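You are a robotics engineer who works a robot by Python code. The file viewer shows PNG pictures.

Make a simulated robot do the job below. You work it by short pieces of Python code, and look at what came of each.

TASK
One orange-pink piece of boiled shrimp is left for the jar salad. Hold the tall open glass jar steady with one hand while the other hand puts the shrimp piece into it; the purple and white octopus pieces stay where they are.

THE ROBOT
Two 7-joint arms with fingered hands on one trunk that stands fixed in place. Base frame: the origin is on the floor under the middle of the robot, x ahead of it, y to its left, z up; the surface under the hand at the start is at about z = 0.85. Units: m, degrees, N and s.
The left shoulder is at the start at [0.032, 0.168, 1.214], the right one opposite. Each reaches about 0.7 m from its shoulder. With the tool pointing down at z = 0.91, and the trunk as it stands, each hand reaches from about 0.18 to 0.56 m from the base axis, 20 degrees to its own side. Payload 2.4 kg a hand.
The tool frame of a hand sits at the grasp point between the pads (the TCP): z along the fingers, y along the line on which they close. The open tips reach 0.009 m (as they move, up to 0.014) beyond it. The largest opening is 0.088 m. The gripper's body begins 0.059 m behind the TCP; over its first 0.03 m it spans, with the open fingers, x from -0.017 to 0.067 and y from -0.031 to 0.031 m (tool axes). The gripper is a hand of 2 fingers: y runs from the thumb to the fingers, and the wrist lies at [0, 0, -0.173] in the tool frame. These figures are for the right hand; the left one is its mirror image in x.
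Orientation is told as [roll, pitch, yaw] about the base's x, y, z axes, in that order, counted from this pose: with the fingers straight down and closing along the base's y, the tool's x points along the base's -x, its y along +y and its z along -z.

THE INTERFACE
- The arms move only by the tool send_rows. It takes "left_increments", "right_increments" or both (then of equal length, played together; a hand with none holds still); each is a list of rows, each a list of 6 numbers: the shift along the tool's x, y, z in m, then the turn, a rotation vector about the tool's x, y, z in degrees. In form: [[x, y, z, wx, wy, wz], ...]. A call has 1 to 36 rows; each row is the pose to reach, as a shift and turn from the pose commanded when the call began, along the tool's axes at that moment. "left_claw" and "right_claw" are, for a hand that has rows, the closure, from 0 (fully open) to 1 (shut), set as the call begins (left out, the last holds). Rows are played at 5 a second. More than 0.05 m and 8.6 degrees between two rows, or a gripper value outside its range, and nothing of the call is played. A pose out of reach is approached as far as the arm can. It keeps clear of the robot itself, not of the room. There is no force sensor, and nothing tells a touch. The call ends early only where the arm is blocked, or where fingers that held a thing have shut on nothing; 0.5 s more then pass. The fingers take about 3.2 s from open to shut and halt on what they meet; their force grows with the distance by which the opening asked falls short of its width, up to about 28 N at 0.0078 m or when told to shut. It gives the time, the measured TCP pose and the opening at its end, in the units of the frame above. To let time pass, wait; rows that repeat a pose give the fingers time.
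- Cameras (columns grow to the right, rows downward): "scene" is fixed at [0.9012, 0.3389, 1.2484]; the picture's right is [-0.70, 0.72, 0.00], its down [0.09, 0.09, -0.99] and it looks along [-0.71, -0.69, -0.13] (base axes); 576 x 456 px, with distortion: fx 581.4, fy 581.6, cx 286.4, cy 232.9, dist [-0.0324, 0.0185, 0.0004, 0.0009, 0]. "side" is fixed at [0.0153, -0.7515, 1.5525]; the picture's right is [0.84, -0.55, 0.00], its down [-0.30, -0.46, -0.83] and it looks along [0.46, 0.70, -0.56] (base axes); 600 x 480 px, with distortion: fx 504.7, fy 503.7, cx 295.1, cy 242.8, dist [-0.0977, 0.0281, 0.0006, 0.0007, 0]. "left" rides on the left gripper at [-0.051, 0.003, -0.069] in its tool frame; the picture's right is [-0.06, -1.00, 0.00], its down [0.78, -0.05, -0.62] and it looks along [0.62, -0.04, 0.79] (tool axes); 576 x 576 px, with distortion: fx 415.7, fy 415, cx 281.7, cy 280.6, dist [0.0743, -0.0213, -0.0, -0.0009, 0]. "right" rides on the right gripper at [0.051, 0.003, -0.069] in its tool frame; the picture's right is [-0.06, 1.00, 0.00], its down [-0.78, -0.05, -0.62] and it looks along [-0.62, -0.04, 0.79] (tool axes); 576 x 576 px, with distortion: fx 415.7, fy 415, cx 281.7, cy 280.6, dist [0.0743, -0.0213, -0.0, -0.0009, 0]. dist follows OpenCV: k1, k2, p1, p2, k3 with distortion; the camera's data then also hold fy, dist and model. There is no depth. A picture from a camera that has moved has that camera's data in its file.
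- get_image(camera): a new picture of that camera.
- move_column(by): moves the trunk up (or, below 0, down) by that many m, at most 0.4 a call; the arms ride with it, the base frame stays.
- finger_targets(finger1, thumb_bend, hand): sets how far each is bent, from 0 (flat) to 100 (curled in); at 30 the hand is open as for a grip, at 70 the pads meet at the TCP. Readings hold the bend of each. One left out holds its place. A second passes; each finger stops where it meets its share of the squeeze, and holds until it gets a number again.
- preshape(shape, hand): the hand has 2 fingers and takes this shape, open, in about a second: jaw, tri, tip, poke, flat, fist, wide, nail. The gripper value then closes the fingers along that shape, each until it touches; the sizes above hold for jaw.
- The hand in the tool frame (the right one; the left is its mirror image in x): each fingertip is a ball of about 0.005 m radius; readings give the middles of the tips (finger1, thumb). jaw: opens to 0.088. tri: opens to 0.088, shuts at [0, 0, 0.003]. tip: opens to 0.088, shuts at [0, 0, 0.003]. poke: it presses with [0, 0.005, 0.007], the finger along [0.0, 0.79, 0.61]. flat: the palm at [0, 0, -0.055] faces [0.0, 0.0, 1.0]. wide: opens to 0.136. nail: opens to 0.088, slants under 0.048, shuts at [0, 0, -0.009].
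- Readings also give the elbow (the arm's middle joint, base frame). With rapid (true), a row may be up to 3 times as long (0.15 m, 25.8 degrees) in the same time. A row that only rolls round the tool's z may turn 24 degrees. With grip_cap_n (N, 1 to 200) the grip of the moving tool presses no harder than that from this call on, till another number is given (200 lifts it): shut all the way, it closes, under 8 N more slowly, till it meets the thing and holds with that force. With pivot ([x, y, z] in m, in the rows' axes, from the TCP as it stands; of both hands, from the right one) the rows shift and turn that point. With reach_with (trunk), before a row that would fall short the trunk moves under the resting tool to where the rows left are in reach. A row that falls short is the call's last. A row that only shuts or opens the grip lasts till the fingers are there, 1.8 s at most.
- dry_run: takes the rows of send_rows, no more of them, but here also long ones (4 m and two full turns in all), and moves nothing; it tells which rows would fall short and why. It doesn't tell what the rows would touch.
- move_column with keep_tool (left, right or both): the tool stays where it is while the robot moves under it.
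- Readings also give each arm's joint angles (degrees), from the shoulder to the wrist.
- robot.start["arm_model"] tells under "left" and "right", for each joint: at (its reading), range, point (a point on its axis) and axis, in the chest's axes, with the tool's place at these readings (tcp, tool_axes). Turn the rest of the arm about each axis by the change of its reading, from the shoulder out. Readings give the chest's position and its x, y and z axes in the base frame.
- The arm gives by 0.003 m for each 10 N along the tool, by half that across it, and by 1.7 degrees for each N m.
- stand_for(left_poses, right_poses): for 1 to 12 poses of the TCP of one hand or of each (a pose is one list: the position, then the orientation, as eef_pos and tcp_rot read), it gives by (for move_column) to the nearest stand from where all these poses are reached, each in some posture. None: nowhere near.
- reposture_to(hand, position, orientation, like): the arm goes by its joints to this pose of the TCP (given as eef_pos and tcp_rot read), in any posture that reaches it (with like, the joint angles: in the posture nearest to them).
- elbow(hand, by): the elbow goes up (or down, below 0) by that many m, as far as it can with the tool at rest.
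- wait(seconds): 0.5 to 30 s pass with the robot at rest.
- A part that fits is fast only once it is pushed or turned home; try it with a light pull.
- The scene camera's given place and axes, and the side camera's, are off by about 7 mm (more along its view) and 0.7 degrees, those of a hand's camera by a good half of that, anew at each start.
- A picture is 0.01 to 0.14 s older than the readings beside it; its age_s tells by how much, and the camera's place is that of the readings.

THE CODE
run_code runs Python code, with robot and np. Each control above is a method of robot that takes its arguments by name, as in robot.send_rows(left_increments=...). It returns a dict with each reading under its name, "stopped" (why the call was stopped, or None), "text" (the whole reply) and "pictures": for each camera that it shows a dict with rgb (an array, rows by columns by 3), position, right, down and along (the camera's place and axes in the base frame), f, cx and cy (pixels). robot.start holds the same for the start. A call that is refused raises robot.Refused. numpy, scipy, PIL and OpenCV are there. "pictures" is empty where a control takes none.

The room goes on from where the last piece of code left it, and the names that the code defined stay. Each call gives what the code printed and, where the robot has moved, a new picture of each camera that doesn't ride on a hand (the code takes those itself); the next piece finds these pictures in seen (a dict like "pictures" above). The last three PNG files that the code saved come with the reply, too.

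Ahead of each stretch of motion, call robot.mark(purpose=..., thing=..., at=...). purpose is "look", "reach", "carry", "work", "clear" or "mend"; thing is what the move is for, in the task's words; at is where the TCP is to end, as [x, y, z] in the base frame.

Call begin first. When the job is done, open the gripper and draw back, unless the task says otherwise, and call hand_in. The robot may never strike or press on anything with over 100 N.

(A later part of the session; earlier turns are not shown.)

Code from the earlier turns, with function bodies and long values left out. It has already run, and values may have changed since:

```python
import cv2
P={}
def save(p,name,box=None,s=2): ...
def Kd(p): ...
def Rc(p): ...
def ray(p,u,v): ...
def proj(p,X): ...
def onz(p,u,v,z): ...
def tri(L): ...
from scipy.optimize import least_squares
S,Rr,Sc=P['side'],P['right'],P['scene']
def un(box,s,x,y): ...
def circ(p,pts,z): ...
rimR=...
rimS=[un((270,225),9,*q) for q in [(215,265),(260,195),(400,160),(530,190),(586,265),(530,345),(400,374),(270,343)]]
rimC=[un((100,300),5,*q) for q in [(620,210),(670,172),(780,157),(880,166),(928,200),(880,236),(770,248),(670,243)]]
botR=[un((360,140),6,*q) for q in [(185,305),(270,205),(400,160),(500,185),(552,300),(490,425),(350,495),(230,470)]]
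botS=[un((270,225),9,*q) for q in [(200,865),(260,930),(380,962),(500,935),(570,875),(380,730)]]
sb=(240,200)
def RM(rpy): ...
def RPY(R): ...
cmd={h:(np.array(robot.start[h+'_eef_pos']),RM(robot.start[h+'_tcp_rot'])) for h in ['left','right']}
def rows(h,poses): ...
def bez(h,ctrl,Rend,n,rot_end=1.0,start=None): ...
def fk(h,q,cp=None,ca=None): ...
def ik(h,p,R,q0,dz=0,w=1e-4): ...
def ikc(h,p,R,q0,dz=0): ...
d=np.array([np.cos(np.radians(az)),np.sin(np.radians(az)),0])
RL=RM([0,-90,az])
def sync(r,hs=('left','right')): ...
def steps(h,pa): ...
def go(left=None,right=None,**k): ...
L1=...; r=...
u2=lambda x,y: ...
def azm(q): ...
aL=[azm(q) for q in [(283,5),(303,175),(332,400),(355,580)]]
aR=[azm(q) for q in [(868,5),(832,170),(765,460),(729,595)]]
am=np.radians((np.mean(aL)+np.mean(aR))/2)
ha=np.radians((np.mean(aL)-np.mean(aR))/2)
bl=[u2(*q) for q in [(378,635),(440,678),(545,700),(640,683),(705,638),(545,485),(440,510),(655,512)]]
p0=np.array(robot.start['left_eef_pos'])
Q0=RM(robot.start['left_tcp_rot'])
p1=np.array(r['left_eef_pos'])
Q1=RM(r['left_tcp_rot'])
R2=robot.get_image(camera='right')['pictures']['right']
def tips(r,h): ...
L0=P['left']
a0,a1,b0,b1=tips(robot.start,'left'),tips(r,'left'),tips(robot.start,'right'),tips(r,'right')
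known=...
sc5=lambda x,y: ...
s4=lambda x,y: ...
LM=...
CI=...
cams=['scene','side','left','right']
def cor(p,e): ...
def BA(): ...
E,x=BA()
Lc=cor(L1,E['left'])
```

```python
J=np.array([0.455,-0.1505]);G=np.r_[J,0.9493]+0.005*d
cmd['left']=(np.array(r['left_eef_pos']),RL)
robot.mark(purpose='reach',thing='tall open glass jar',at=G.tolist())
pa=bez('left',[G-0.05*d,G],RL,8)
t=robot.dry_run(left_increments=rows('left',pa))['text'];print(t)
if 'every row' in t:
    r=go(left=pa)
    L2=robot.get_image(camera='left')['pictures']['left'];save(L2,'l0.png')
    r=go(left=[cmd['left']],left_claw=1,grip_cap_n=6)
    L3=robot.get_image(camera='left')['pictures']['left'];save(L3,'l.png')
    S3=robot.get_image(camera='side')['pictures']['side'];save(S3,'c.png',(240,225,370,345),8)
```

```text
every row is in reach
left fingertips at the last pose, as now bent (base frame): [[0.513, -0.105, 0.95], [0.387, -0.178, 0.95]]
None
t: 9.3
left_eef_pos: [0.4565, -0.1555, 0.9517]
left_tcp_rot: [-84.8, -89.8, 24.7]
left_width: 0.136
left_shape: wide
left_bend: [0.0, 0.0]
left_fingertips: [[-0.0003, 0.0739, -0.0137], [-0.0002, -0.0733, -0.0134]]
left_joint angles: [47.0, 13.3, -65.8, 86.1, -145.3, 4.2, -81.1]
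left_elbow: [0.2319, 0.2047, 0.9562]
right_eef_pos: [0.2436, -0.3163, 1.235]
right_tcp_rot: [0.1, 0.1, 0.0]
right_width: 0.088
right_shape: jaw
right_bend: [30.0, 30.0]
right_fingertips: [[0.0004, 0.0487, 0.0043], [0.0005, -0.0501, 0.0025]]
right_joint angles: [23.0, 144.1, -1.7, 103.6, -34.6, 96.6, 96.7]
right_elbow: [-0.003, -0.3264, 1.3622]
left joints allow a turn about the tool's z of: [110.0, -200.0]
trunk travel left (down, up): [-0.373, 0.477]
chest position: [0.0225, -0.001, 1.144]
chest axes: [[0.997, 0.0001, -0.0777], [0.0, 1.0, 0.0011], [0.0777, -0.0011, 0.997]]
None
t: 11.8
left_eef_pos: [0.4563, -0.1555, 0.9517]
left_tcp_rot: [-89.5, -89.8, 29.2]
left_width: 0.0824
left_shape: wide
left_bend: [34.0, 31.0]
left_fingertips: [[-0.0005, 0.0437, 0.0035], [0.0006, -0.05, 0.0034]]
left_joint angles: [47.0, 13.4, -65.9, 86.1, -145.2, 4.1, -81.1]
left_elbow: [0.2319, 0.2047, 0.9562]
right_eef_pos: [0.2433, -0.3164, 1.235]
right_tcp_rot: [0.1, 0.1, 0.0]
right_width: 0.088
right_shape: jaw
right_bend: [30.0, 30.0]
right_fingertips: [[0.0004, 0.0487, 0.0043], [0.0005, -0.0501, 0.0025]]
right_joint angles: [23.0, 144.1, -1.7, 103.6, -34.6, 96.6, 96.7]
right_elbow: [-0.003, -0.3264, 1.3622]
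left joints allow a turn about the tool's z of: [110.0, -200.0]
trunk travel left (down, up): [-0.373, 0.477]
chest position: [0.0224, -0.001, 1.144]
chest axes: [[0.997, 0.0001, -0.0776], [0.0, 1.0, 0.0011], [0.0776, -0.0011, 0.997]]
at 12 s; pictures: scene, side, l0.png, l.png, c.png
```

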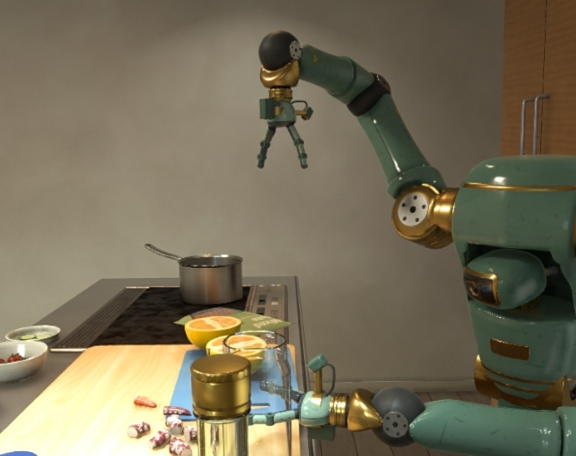

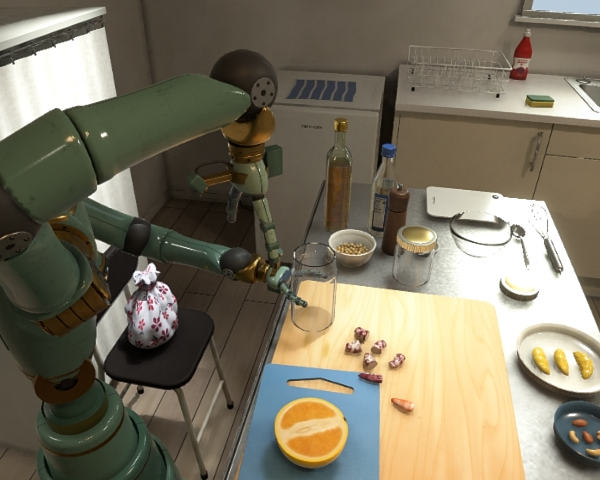

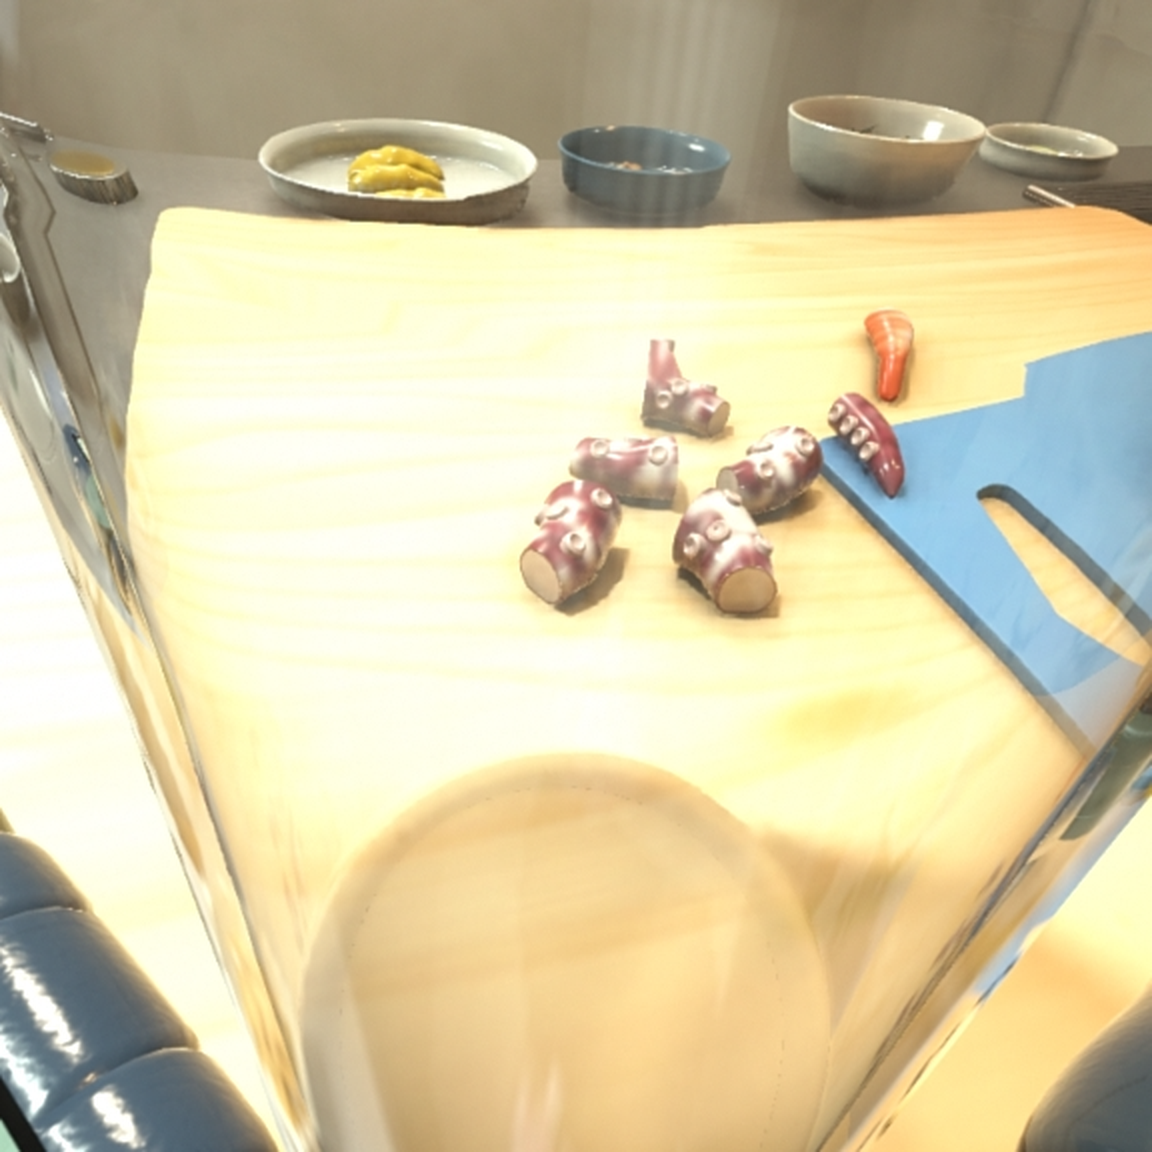

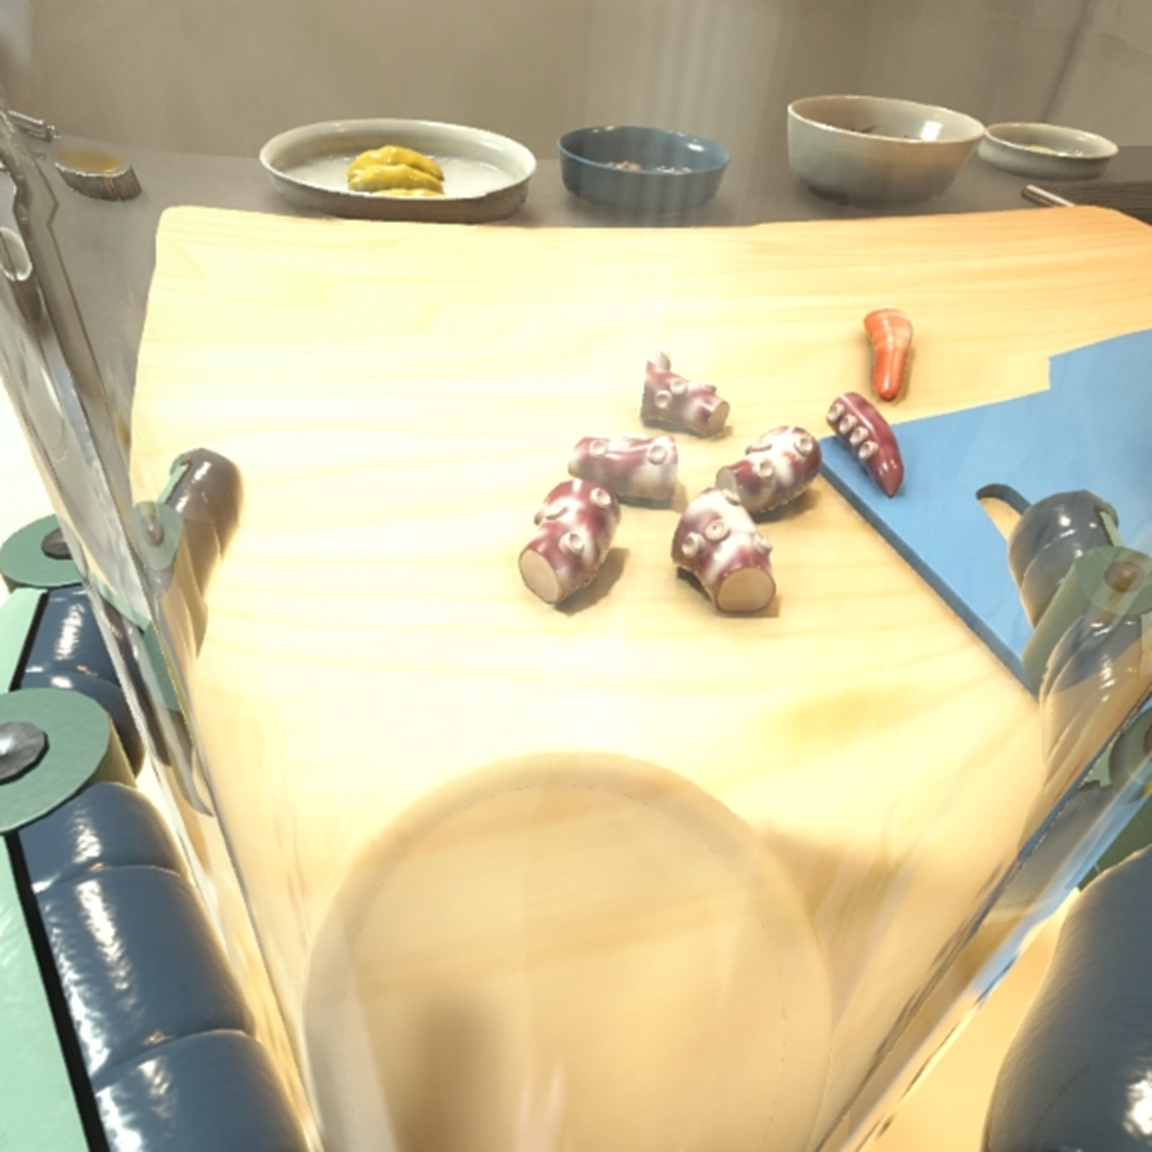

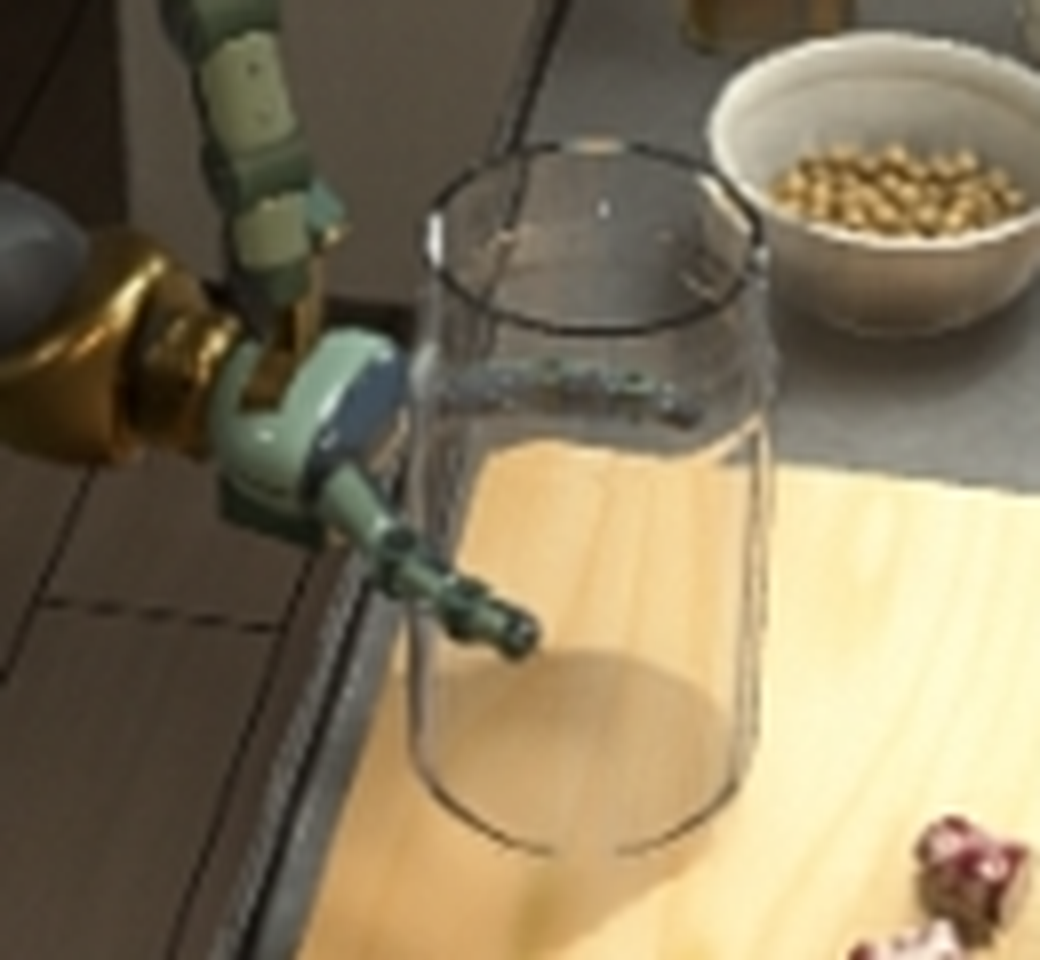

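```python
CP=np.array(r['chest position']);CA=np.array(r['chest axes']).T
SH=np.array([0.459,-0.405,0.876]);RS=RM([0,0,-67])
q1,e=ikc('right',SH+[0,0,.075],RS,np.array([86,57,-79,58,-96,92,157.]));print(q1,e)
print(ikc('right',SH,RS,q1))
for u in np.linspace(0,1,11):
    p,R,pts=fk('right',np.array(r['right_joint angles'])*(1-u)+u*q1);print(p,RPY(R).round(0),pts[3])
print(robot.stand_for(right_poses=[[*SH,0,0,-67],[*(SH+[0,0,.075]),0,0,-67],[*J,1.07,0,0,-15],[*J,.99,0,0,-15]])['text'])
```

```text
[ 85.7026  56.6153 -78.6278  57.2288 -96.2032  90.9498 157.0961] 4.576095924432996e-06
(array([ 76.7041,  53.5925, -79.6555,  51.9711, -95.7548,  80.5517,
       154.915 ]), np.float64(5.746559854921745e-06))
[ 0.2407 -0.3133  1.237 ] [ 0. -0. -0.] [-0.0049 -0.3262  1.3589]
[ 0.2419 -0.367   1.2254] [  6.  -5. -13.] [-0.0162 -0.3602  1.3261]
[ 0.2451 -0.4139  1.1989] [ 12.  -6. -24.] [-0.0187 -0.3889  1.2891]
[ 0.2536 -0.4499  1.1607] [ 17.  -4. -35.] [-0.0118 -0.4115  1.2505]
[ 0.269  -0.4727  1.1155] [ 20.   1. -43.] [ 0.0043 -0.4274  1.213 ]
[ 0.2915 -0.4819  1.0686] [ 20.   5. -50.] [ 0.0287 -0.4363  1.1793]
[ 0.32   -0.4787  1.0251] [ 18.   9. -55.] [ 0.06   -0.438   1.1514]
[ 0.3524 -0.4658  0.989 ] [ 14.  11. -59.] [ 0.0961 -0.4326  1.1312]
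[ 0.3872 -0.447   0.9632] [  9.  10. -63.] [ 0.1346 -0.4205  1.1195]
[ 0.4229 -0.4257  0.95  ] [  4.   7. -65.] [ 0.1732 -0.4021  1.1169]
[ 0.459 -0.405  0.951] [ -0.   0. -67.] [ 0.2093 -0.3782  1.1229]
by: 0.0
at 12 s; pictures: scene, side
```

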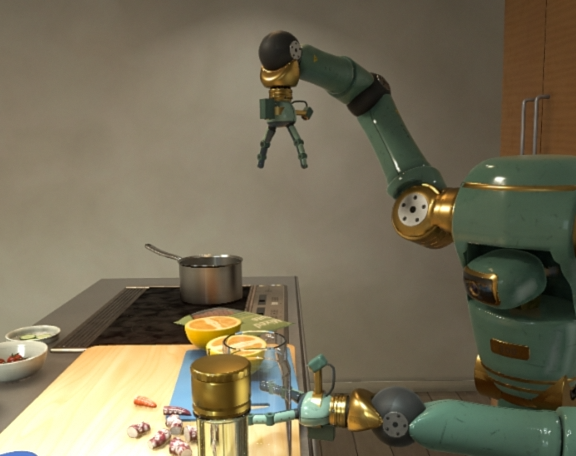

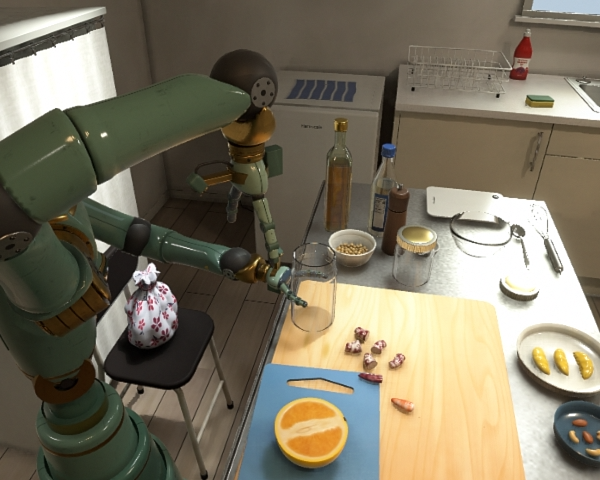

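```python
robot.mark(purpose='reach',thing='orange-pink shrimp piece',at=SH.tolist())
r=robot.reposture_to(hand='right',position=[0.459,-0.405,0.96],orientation=[0,0,-67],like=[float(v) for v in q1]);print(r['stopped'],r['text'])
R3=robot.get_image(camera='right')['pictures']['right'];save(R3,'r.png')
S4=robot.get_image(camera='side')['pictures']['side'];save(S4,'c.png',(340,290,480,430),7)
C4=robot.get_image(camera='scene')['pictures']['scene'];save(C4,'a.png',(90,300,220,430),7);r_ab=r
```

```text
None t: 15.2
left_eef_pos: [0.4572, -0.1543, 0.9508]
left_tcp_rot: [-85.3, -89.9, 25.3]
left_width: 0.0803
left_shape: wide
left_bend: [35.0, 32.0]
left_fingertips: [[-0.0005, 0.0437, 0.0035], [0.0, -0.0499, 0.0018]]
left_joint angles: [46.7, 13.4, -65.6, 86.4, -145.3, 4.4, -81.4]
left_elbow: [0.2272, 0.2074, 0.9533]
right_eef_pos: [0.4589, -0.4061, 0.9593]
right_tcp_rot: [-0.1, 0.2, -67.2]
right_width: 0.088
right_shape: jaw
right_bend: [30.0, 30.0]
right_fingertips: [[0.0004, 0.0487, 0.0043], [0.0005, -0.0501, 0.0025]]
right_joint angles: [85.7, 57.8, -76.2, 59.8, -97.2, 93.2, 158.5]
right_elbow: [0.2045, -0.383, 1.1272]
trunk travel left (down, up): [-0.373, 0.477]
chest position: [0.023, -0.0011, 1.1441]
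chest axes: [[0.9969, 0.0002, -0.0791], [-0.0001, 1.0, 0.0015], [0.0791, -0.0015, 0.9969]]
at 15 s; pictures: scene, side, r.png, c.png, a.png
```

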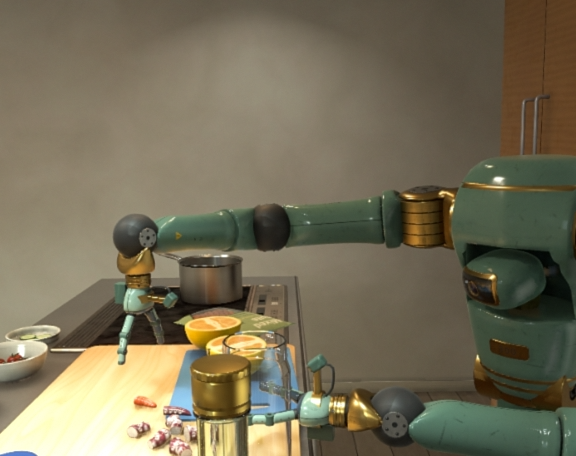

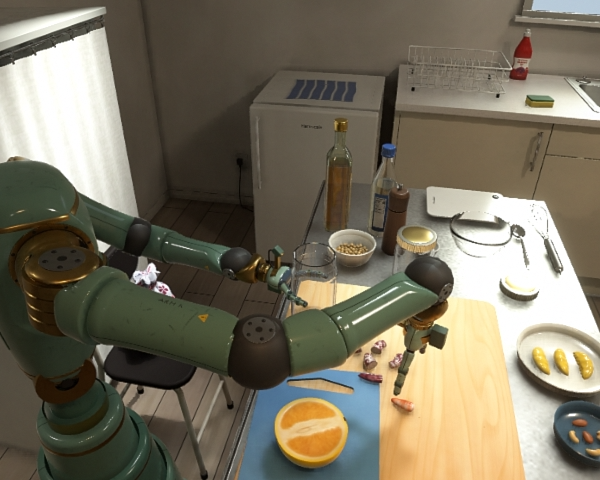

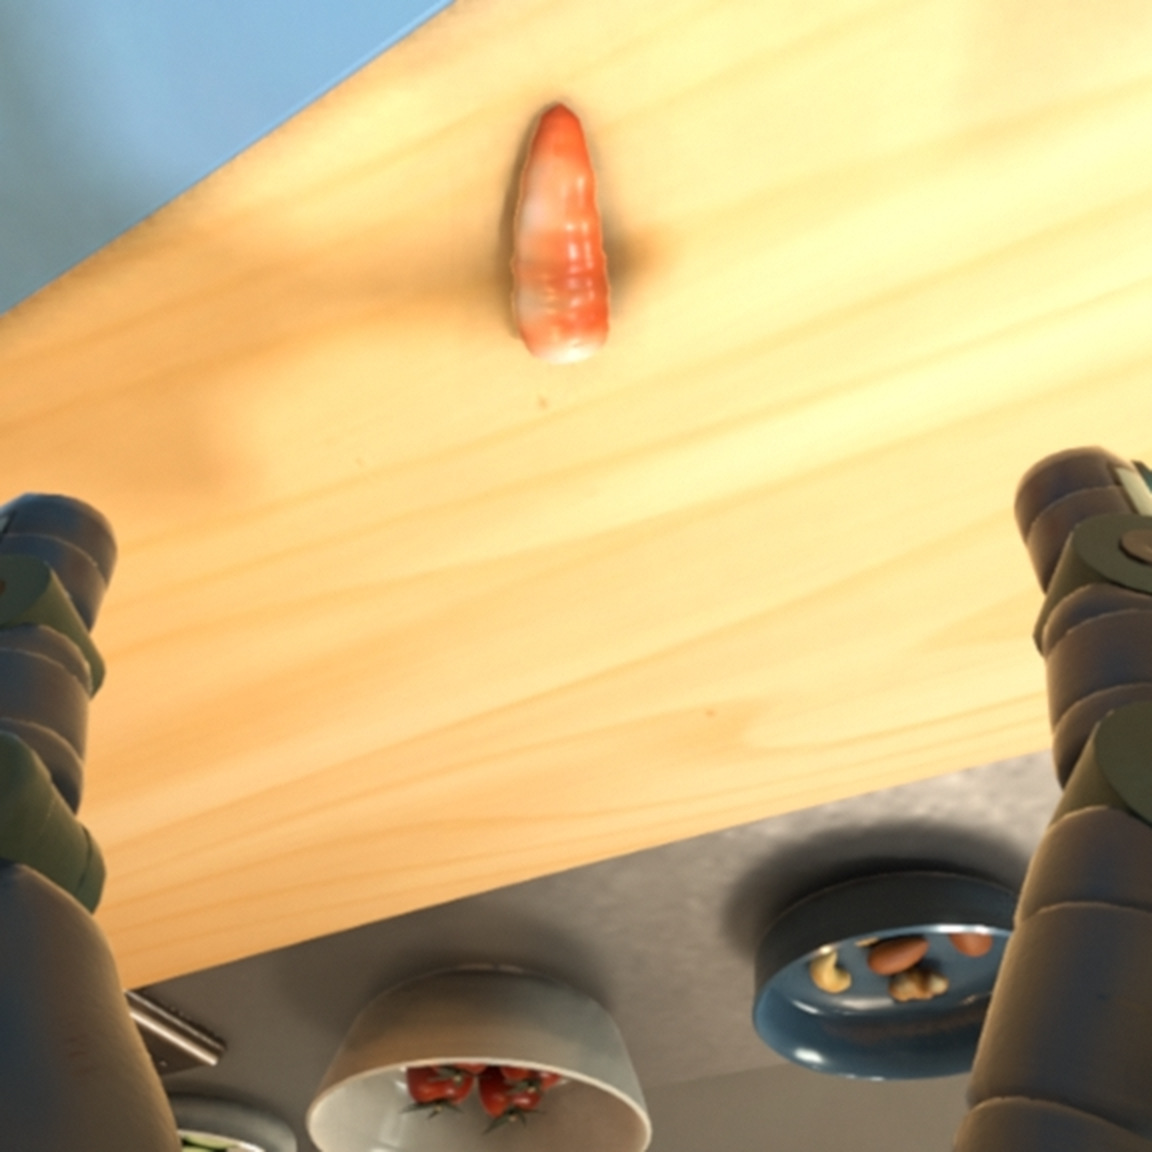

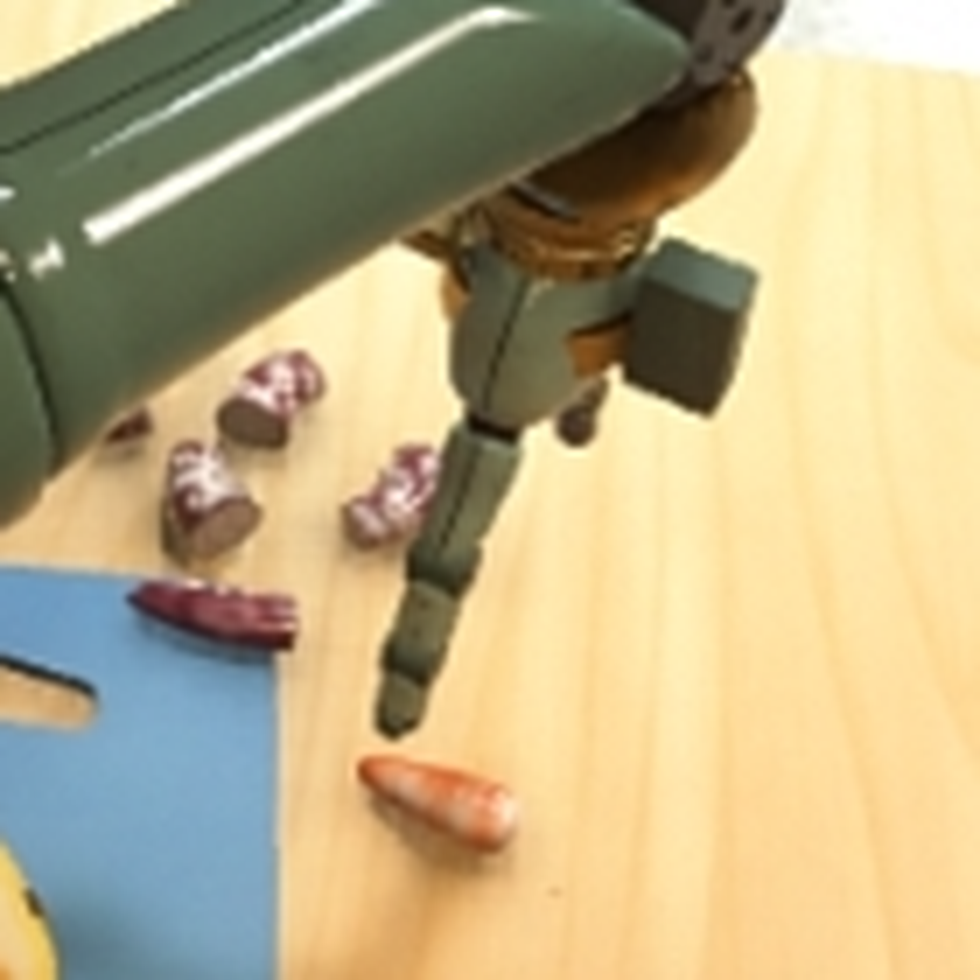

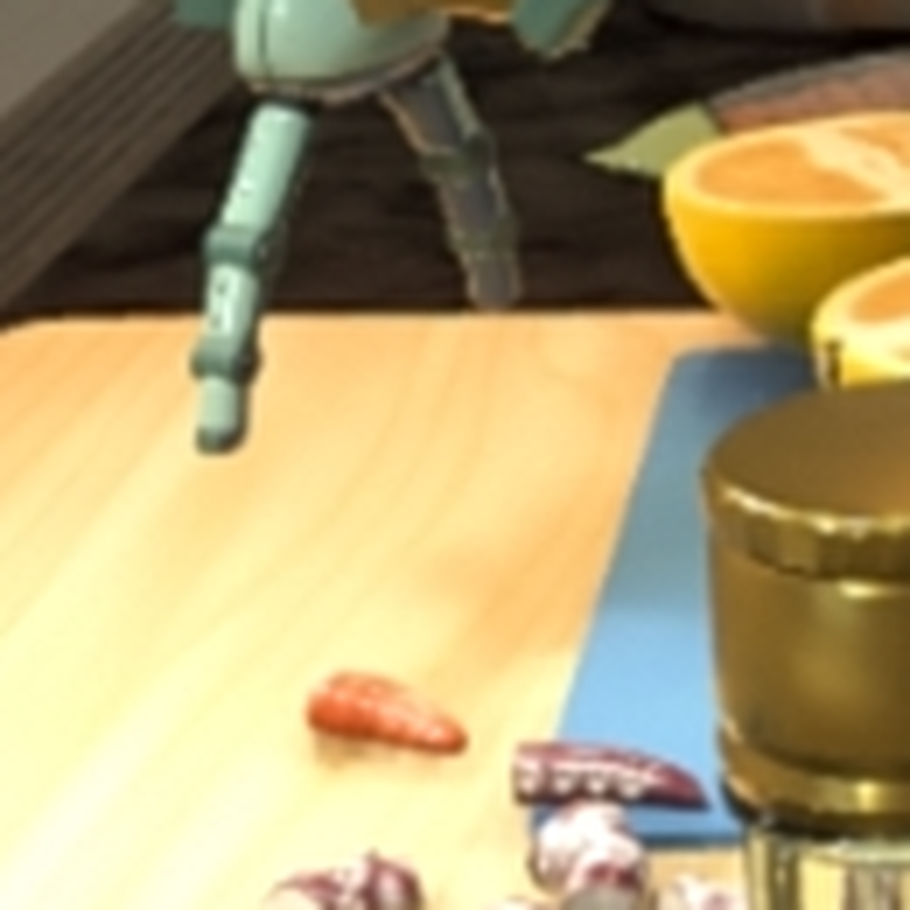

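```python
b2=tips(r_ab,'right')
known+=[('scene',Sc,b2[0],un((90,300),7,221,428),.7),('scene',Sc,b2[1],un((90,300),7,493,287),.7),
('side',S,b2[0],un((340,290),7,577,425),.7),('side',S,b2[1],un((340,290),7,399,712),.7)]
LM['tip'].append(('right',R3,u2(560,104)))
LM['blunt']=[('side',S,un((340,290),7,513,820)),('right',R3,u2(566,356)),('scene',Sc,un((90,300),7,311,698))]
LM['speck']=[('side',S,un((340,290),7,553,890)),('right',R3,u2(543,402))]
E,x=BA()
Rk=cor(R3,E['right']);p1=np.array(r_ab['right_eef_pos']);Q1=RM(r_ab['right_tcp_rot'])
for q in [(560,104),(521,180),(595,180),(513,265),(607,265),(519,325),(610,325),(566,360)]:
    X=onz(Rk,*u2(*q),.876);print(q,X,Q1.T@(X-p1))
```

```text
rms 0.5340215615053684
[[ 0.0042  0.0032 -0.0144 -0.003  -0.0078  0.0081]
 [-0.0031 -0.0019  0.0005 -0.0055  0.0082  0.003 ]
 [-0.0057 -0.0002  0.0019 -0.0015 -0.0008  0.0004]
 [ 0.0012 -0.0007  0.0056  0.0002 -0.0027 -0.0054]]
jar [ 0.4558 -0.1505  1.0287  0.037   0.8723  0.04  ] [0.0009 0.0009 0.0006 0.0005 0.0015 0.0007]
tip [ 0.4511 -0.3846  0.8717] [0.0006 0.0007 0.0011]
blunt [ 0.4656 -0.4225  0.8763] [0.0007 0.0009 0.0016]
slot1 [ 0.326  -0.2601  0.8726] [0.001  0.0011 0.0015]
slot2 [ 0.4111 -0.3376  0.8704] [0.0009 0.0014 0.0012]
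otip [ 0.4364 -0.3154  0.8748] [0.0008 0.0013 0.0011]
speck [ 0.4656 -0.4371  0.8684] [0.0008 0.0012 0.0023]
(560, 104) [ 0.4509 -0.3839  0.876 ] [0.0233 0.0014 0.0834]
(521, 180) [ 0.4484 -0.3963  0.876 ] [ 0.0128 -0.0058  0.0834]
(595, 180) [ 0.4599 -0.3922  0.876 ] [0.0121 0.0065 0.0833]
(513, 265) [ 0.4512 -0.4099  0.876 ] [-0.0008 -0.0085  0.0833]
(607, 265) [ 0.4668 -0.4044  0.876 ] [-0.0018  0.0081  0.0833]
(519, 325) [ 0.4554 -0.42    0.876 ] [-0.0117 -0.0084  0.0833]
(610, 325) [ 0.4713 -0.4143  0.876 ] [-0.0127  0.0084  0.0832]
(566, 360) [ 0.4659 -0.4235  0.876 ] [-0.0191 -0.0002  0.0832]
at 15 s; pictures: none, as the robot has not moved
```

```python
sync(r_ab,['right'])
GS=np.array([0.460,-0.4088,0.883]);RS=RM([0,0,-68])
robot.mark(purpose='reach',thing='orange-pink shrimp piece',at=GS.tolist())
pa=bez('right',[GS+[0,0,.04],GS],RS,8)
t=robot.dry_run(right_increments=rows('right',pa))['text'];print(t)
if 'every row' in t:
    r=go(right=pa,right_claw=0.55)
    R4=robot.get_image(camera='right')['pictures']['right'];save(R4,'r.png')
    S4=robot.get_image(camera='side')['pictures']['side'];save(S4,'c.png',(360,360,450,440),10)
    C4=robot.get_image(camera='scene')['pictures']['scene'];save(C4,'a.png',(110,350,190,430),10)
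```

```text
every row is in reach
right fingertips at the last pose, as now bent (base frame): [[0.506, -0.389, 0.88], [0.414, -0.427, 0.881]]
None
t: 17.1
left_eef_pos: [0.4572, -0.1544, 0.9508]
left_tcp_rot: [-85.6, -89.9, 25.4]
left_width: 0.0803
left_shape: wide
left_bend: [35.0, 32.0]
left_fingertips: [[-0.0005, 0.0437, 0.0035], [0.0, -0.0499, 0.0018]]
left_joint angles: [46.8, 13.4, -65.6, 86.4, -145.3, 4.3, -81.4]
left_elbow: [0.2272, 0.2074, 0.9533]
right_eef_pos: [0.4607, -0.4086, 0.8839]
right_tcp_rot: [0.0, -0.2, -67.7]
right_width: 0.0388
right_shape: jaw
right_bend: [52.0, 52.0]
right_fingertips: [[0.0, 0.0253, 0.0042], [0.0, -0.0244, 0.0034]]
right_joint angles: [76.4, 55.1, -77.1, 54.8, -97.4, 82.3, 156.6]
right_elbow: [0.2107, -0.3744, 1.0923]
right joints allow a turn about the tool's z of: [10.0, -320.0]
trunk travel left (down, up): [-0.373, 0.477]
chest position: [0.023, -0.0011, 1.1441]
chest axes: [[0.9969, 0.0001, -0.0791], [0.0, 1.0, 0.0015], [0.0791, -0.0015, 0.9969]]
at 17 s; pictures: scene, side, r.png, c.png, a.png
```

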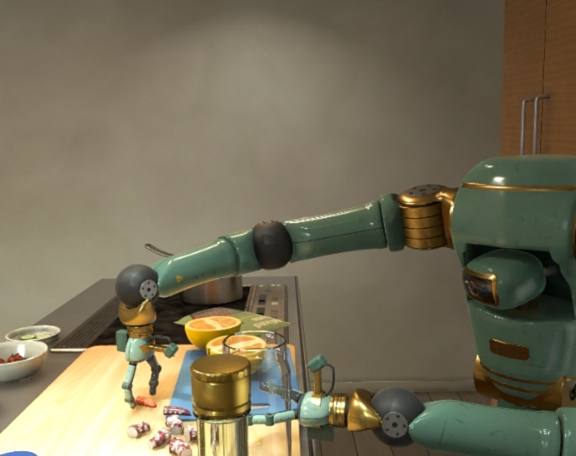

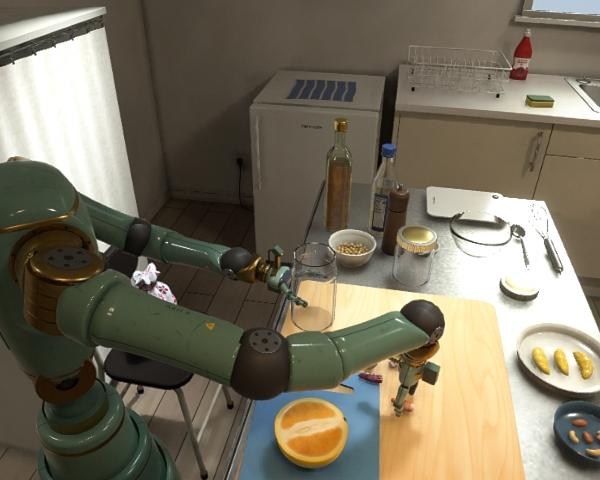

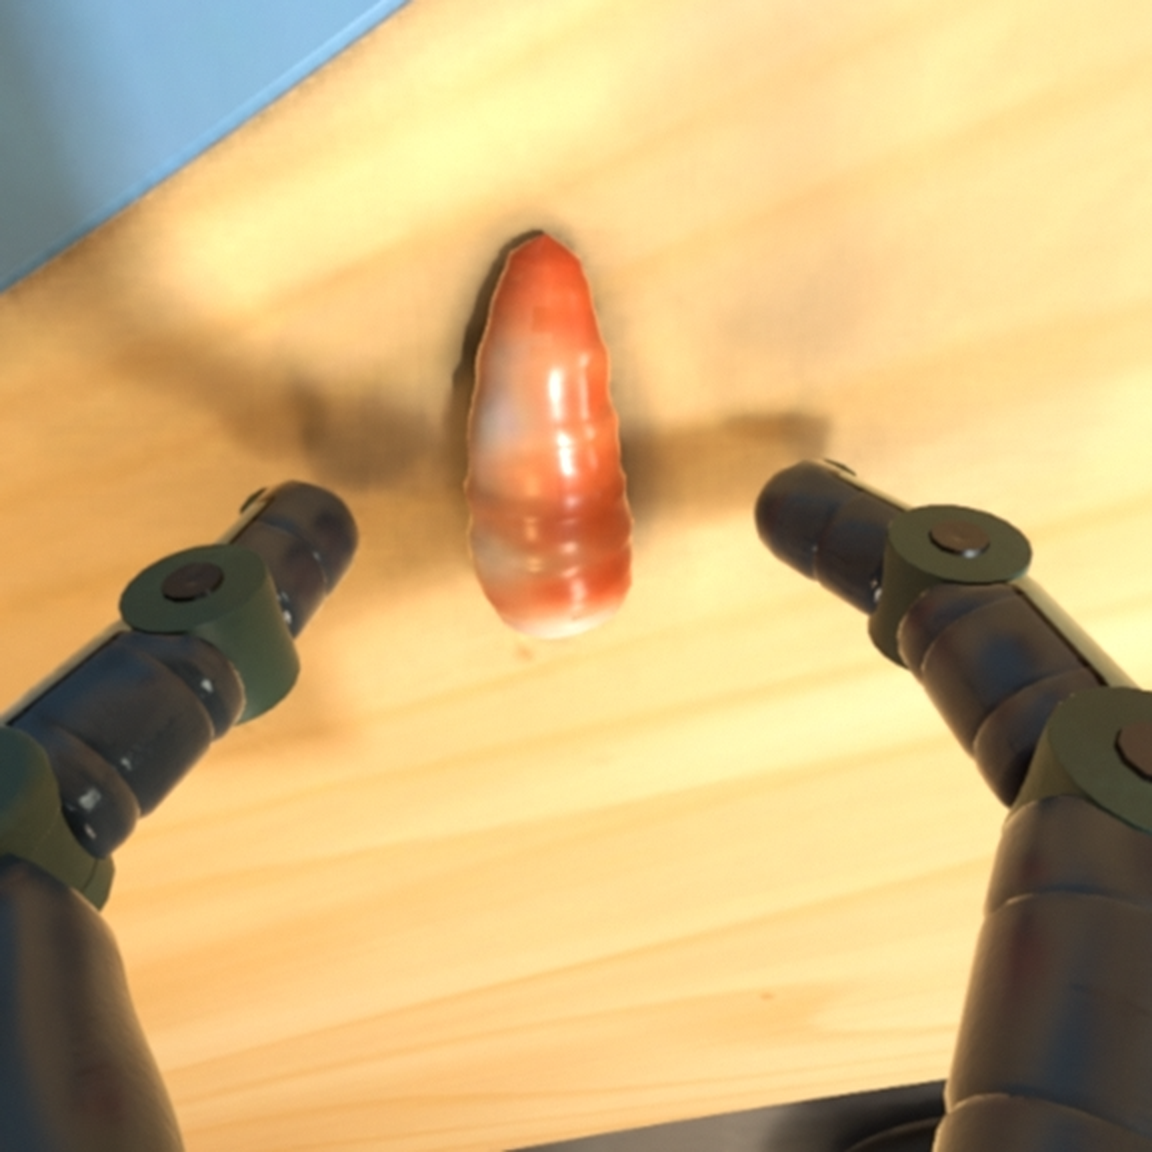

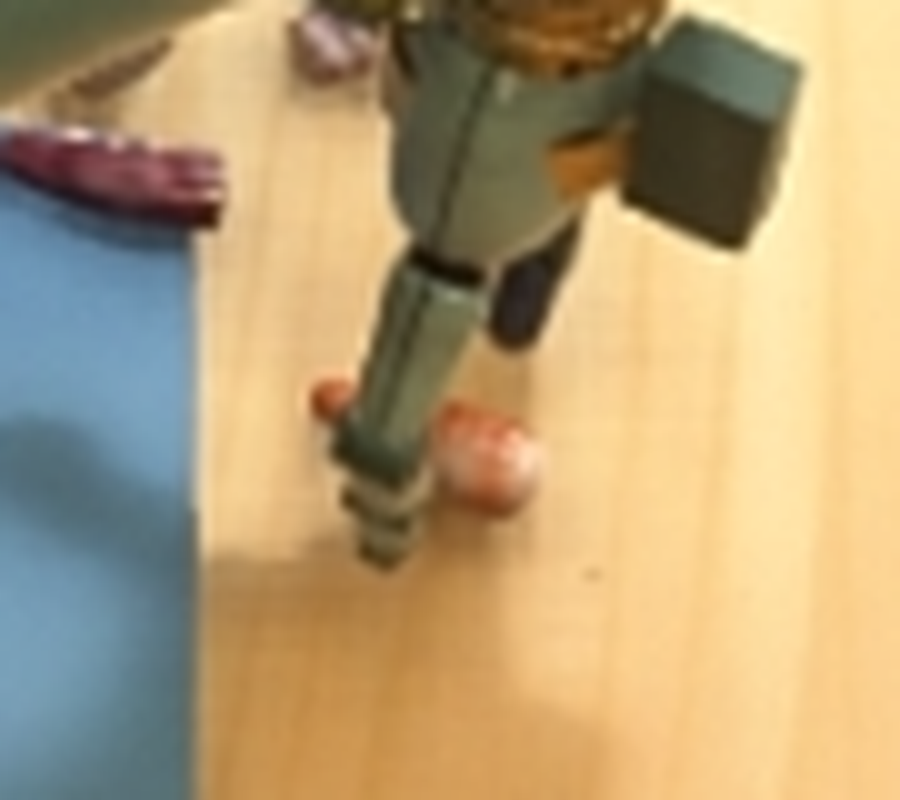

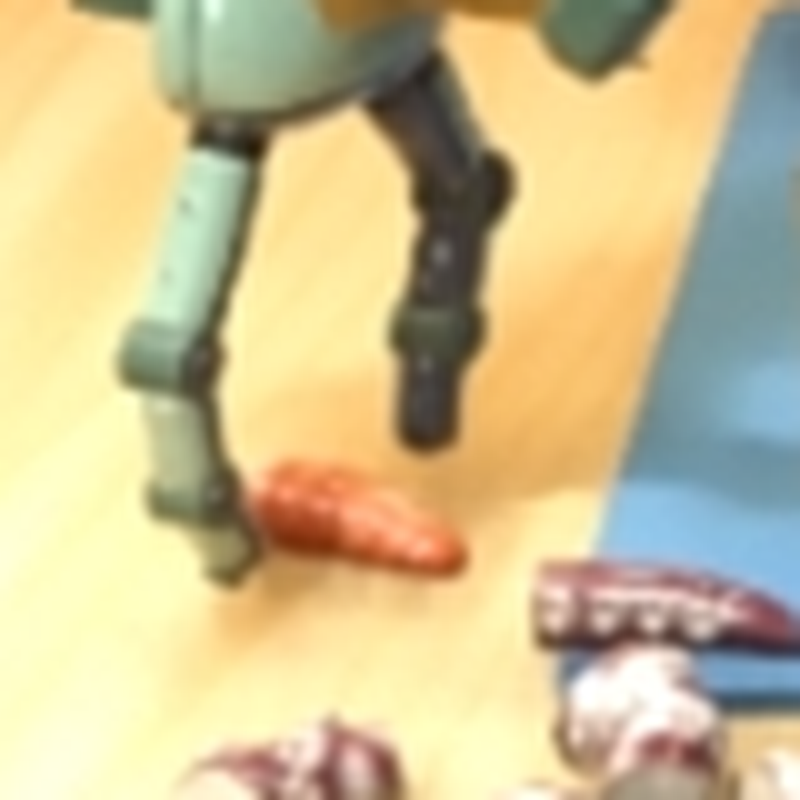

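```python
r_low=r;b3=tips(r,'right')
known+=[('right',R4,b3[0],u2(806,512),2.5),('right',R4,b3[1],u2(307,532),2.5),('scene',Sc,b3[1],un((110,350),10,427,422),.7),('scene',Sc,b3[0],un((110,350),10,233,551),.7),('side',S,b3[0],un((360,360),10,515,325),.7)]
LM['tip'].append(('right',R4,u2(543,234)));LM['speck'].append(('right',R4,u2(524,653)))
LM['speck2']=[('right',R3,u2(710,712)),('right',R4,u2(767,996))]
E,x=BA();print(b3)
```

```text
rms 0.5839615034322877
[[ 0.0055  0.0025 -0.0147 -0.0038 -0.0097  0.0102]
 [-0.0034 -0.0013  0.0006 -0.0044  0.0088  0.0019]
 [-0.0058 -0.0002  0.0018  0.0007 -0.0013  0.    ]
 [ 0.0017 -0.0012  0.0057 -0.0026 -0.0029 -0.0058]]
jar [ 0.4563 -0.1504  1.029   0.037   0.8729  0.0401] [0.0009 0.0008 0.0006 0.0005 0.0014 0.0007]
tip [ 0.4517 -0.3847  0.8727] [0.0004 0.0005 0.001 ]
blunt [ 0.466  -0.4224  0.8764] [0.0006 0.0008 0.0016]
slot1 [ 0.327  -0.2598  0.8725] [0.001  0.001  0.0015]
slot2 [ 0.4116 -0.3375  0.8711] [0.0009 0.0013 0.0012]
otip [ 0.437  -0.3155  0.8754] [0.0008 0.0012 0.001 ]
speck [ 0.466  -0.4363  0.8702] [0.0005 0.001  0.0012]
speck2 [ 0.5387 -0.5096  0.8705] [0.0013 0.002  0.0014]
[array([ 0.4841, -0.399 ,  0.8797]), array([ 0.4381, -0.4179,  0.8805])]
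at 17 s; pictures: none, as the robot has not moved
```

```python
GS2=GS+[-0.0004,0,-0.004]
robot.mark(purpose='reach',thing='orange-pink shrimp piece',at=GS2.tolist())
r=go(right=[(GS*.4+GS2*.6,RS)]+[(GS2,RS)]*5,right_claw=1,grip_cap_n=5)
R5=robot.get_image(camera='right')['pictures']['right'];save(R5,'r.png')
g=robot.get_image(camera='scene');save(g['pictures']['scene'],'a.png',(110,350,190,430),10);print(g.get('right_width'),g.get('right_fingertips'))
```

```text
None
t: 18.8
left_eef_pos: [0.4572, -0.1544, 0.9508]
left_tcp_rot: [-86.0, -90.0, 25.9]
left_width: 0.0803
left_shape: wide
left_bend: [35.0, 32.0]
left_fingertips: [[-0.0005, 0.0437, 0.0035], [0.0, -0.0499, 0.0018]]
left_joint angles: [46.8, 13.4, -65.6, 86.4, -145.3, 4.3, -81.4]
left_elbow: [0.2272, 0.2074, 0.9533]
right_eef_pos: [0.4611, -0.4073, 0.8792]
right_tcp_rot: [0.0, -0.2, -67.7]
right_width: 0.0114
right_shape: jaw
right_bend: [64.0, 66.0]
right_fingertips: [[0.0006, 0.0122, 0.0025], [-0.0003, -0.0109, 0.0031]]
right_joint angles: [76.0, 54.7, -77.2, 54.1, -97.5, 81.8, 156.4]
right_elbow: [0.2088, -0.3736, 1.0923]
right joints allow a turn about the tool's z of: [10.0, -320.0]
trunk travel left (down, up): [-0.373, 0.477]
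chest position: [0.023, -0.001, 1.1441]
chest axes: [[0.9969, 0.0001, -0.0792], [0.0, 1.0, 0.0014], [0.0792, -0.0014, 0.9969]]
None None
at 19 s; pictures: scene, side, r.png, a.png
```

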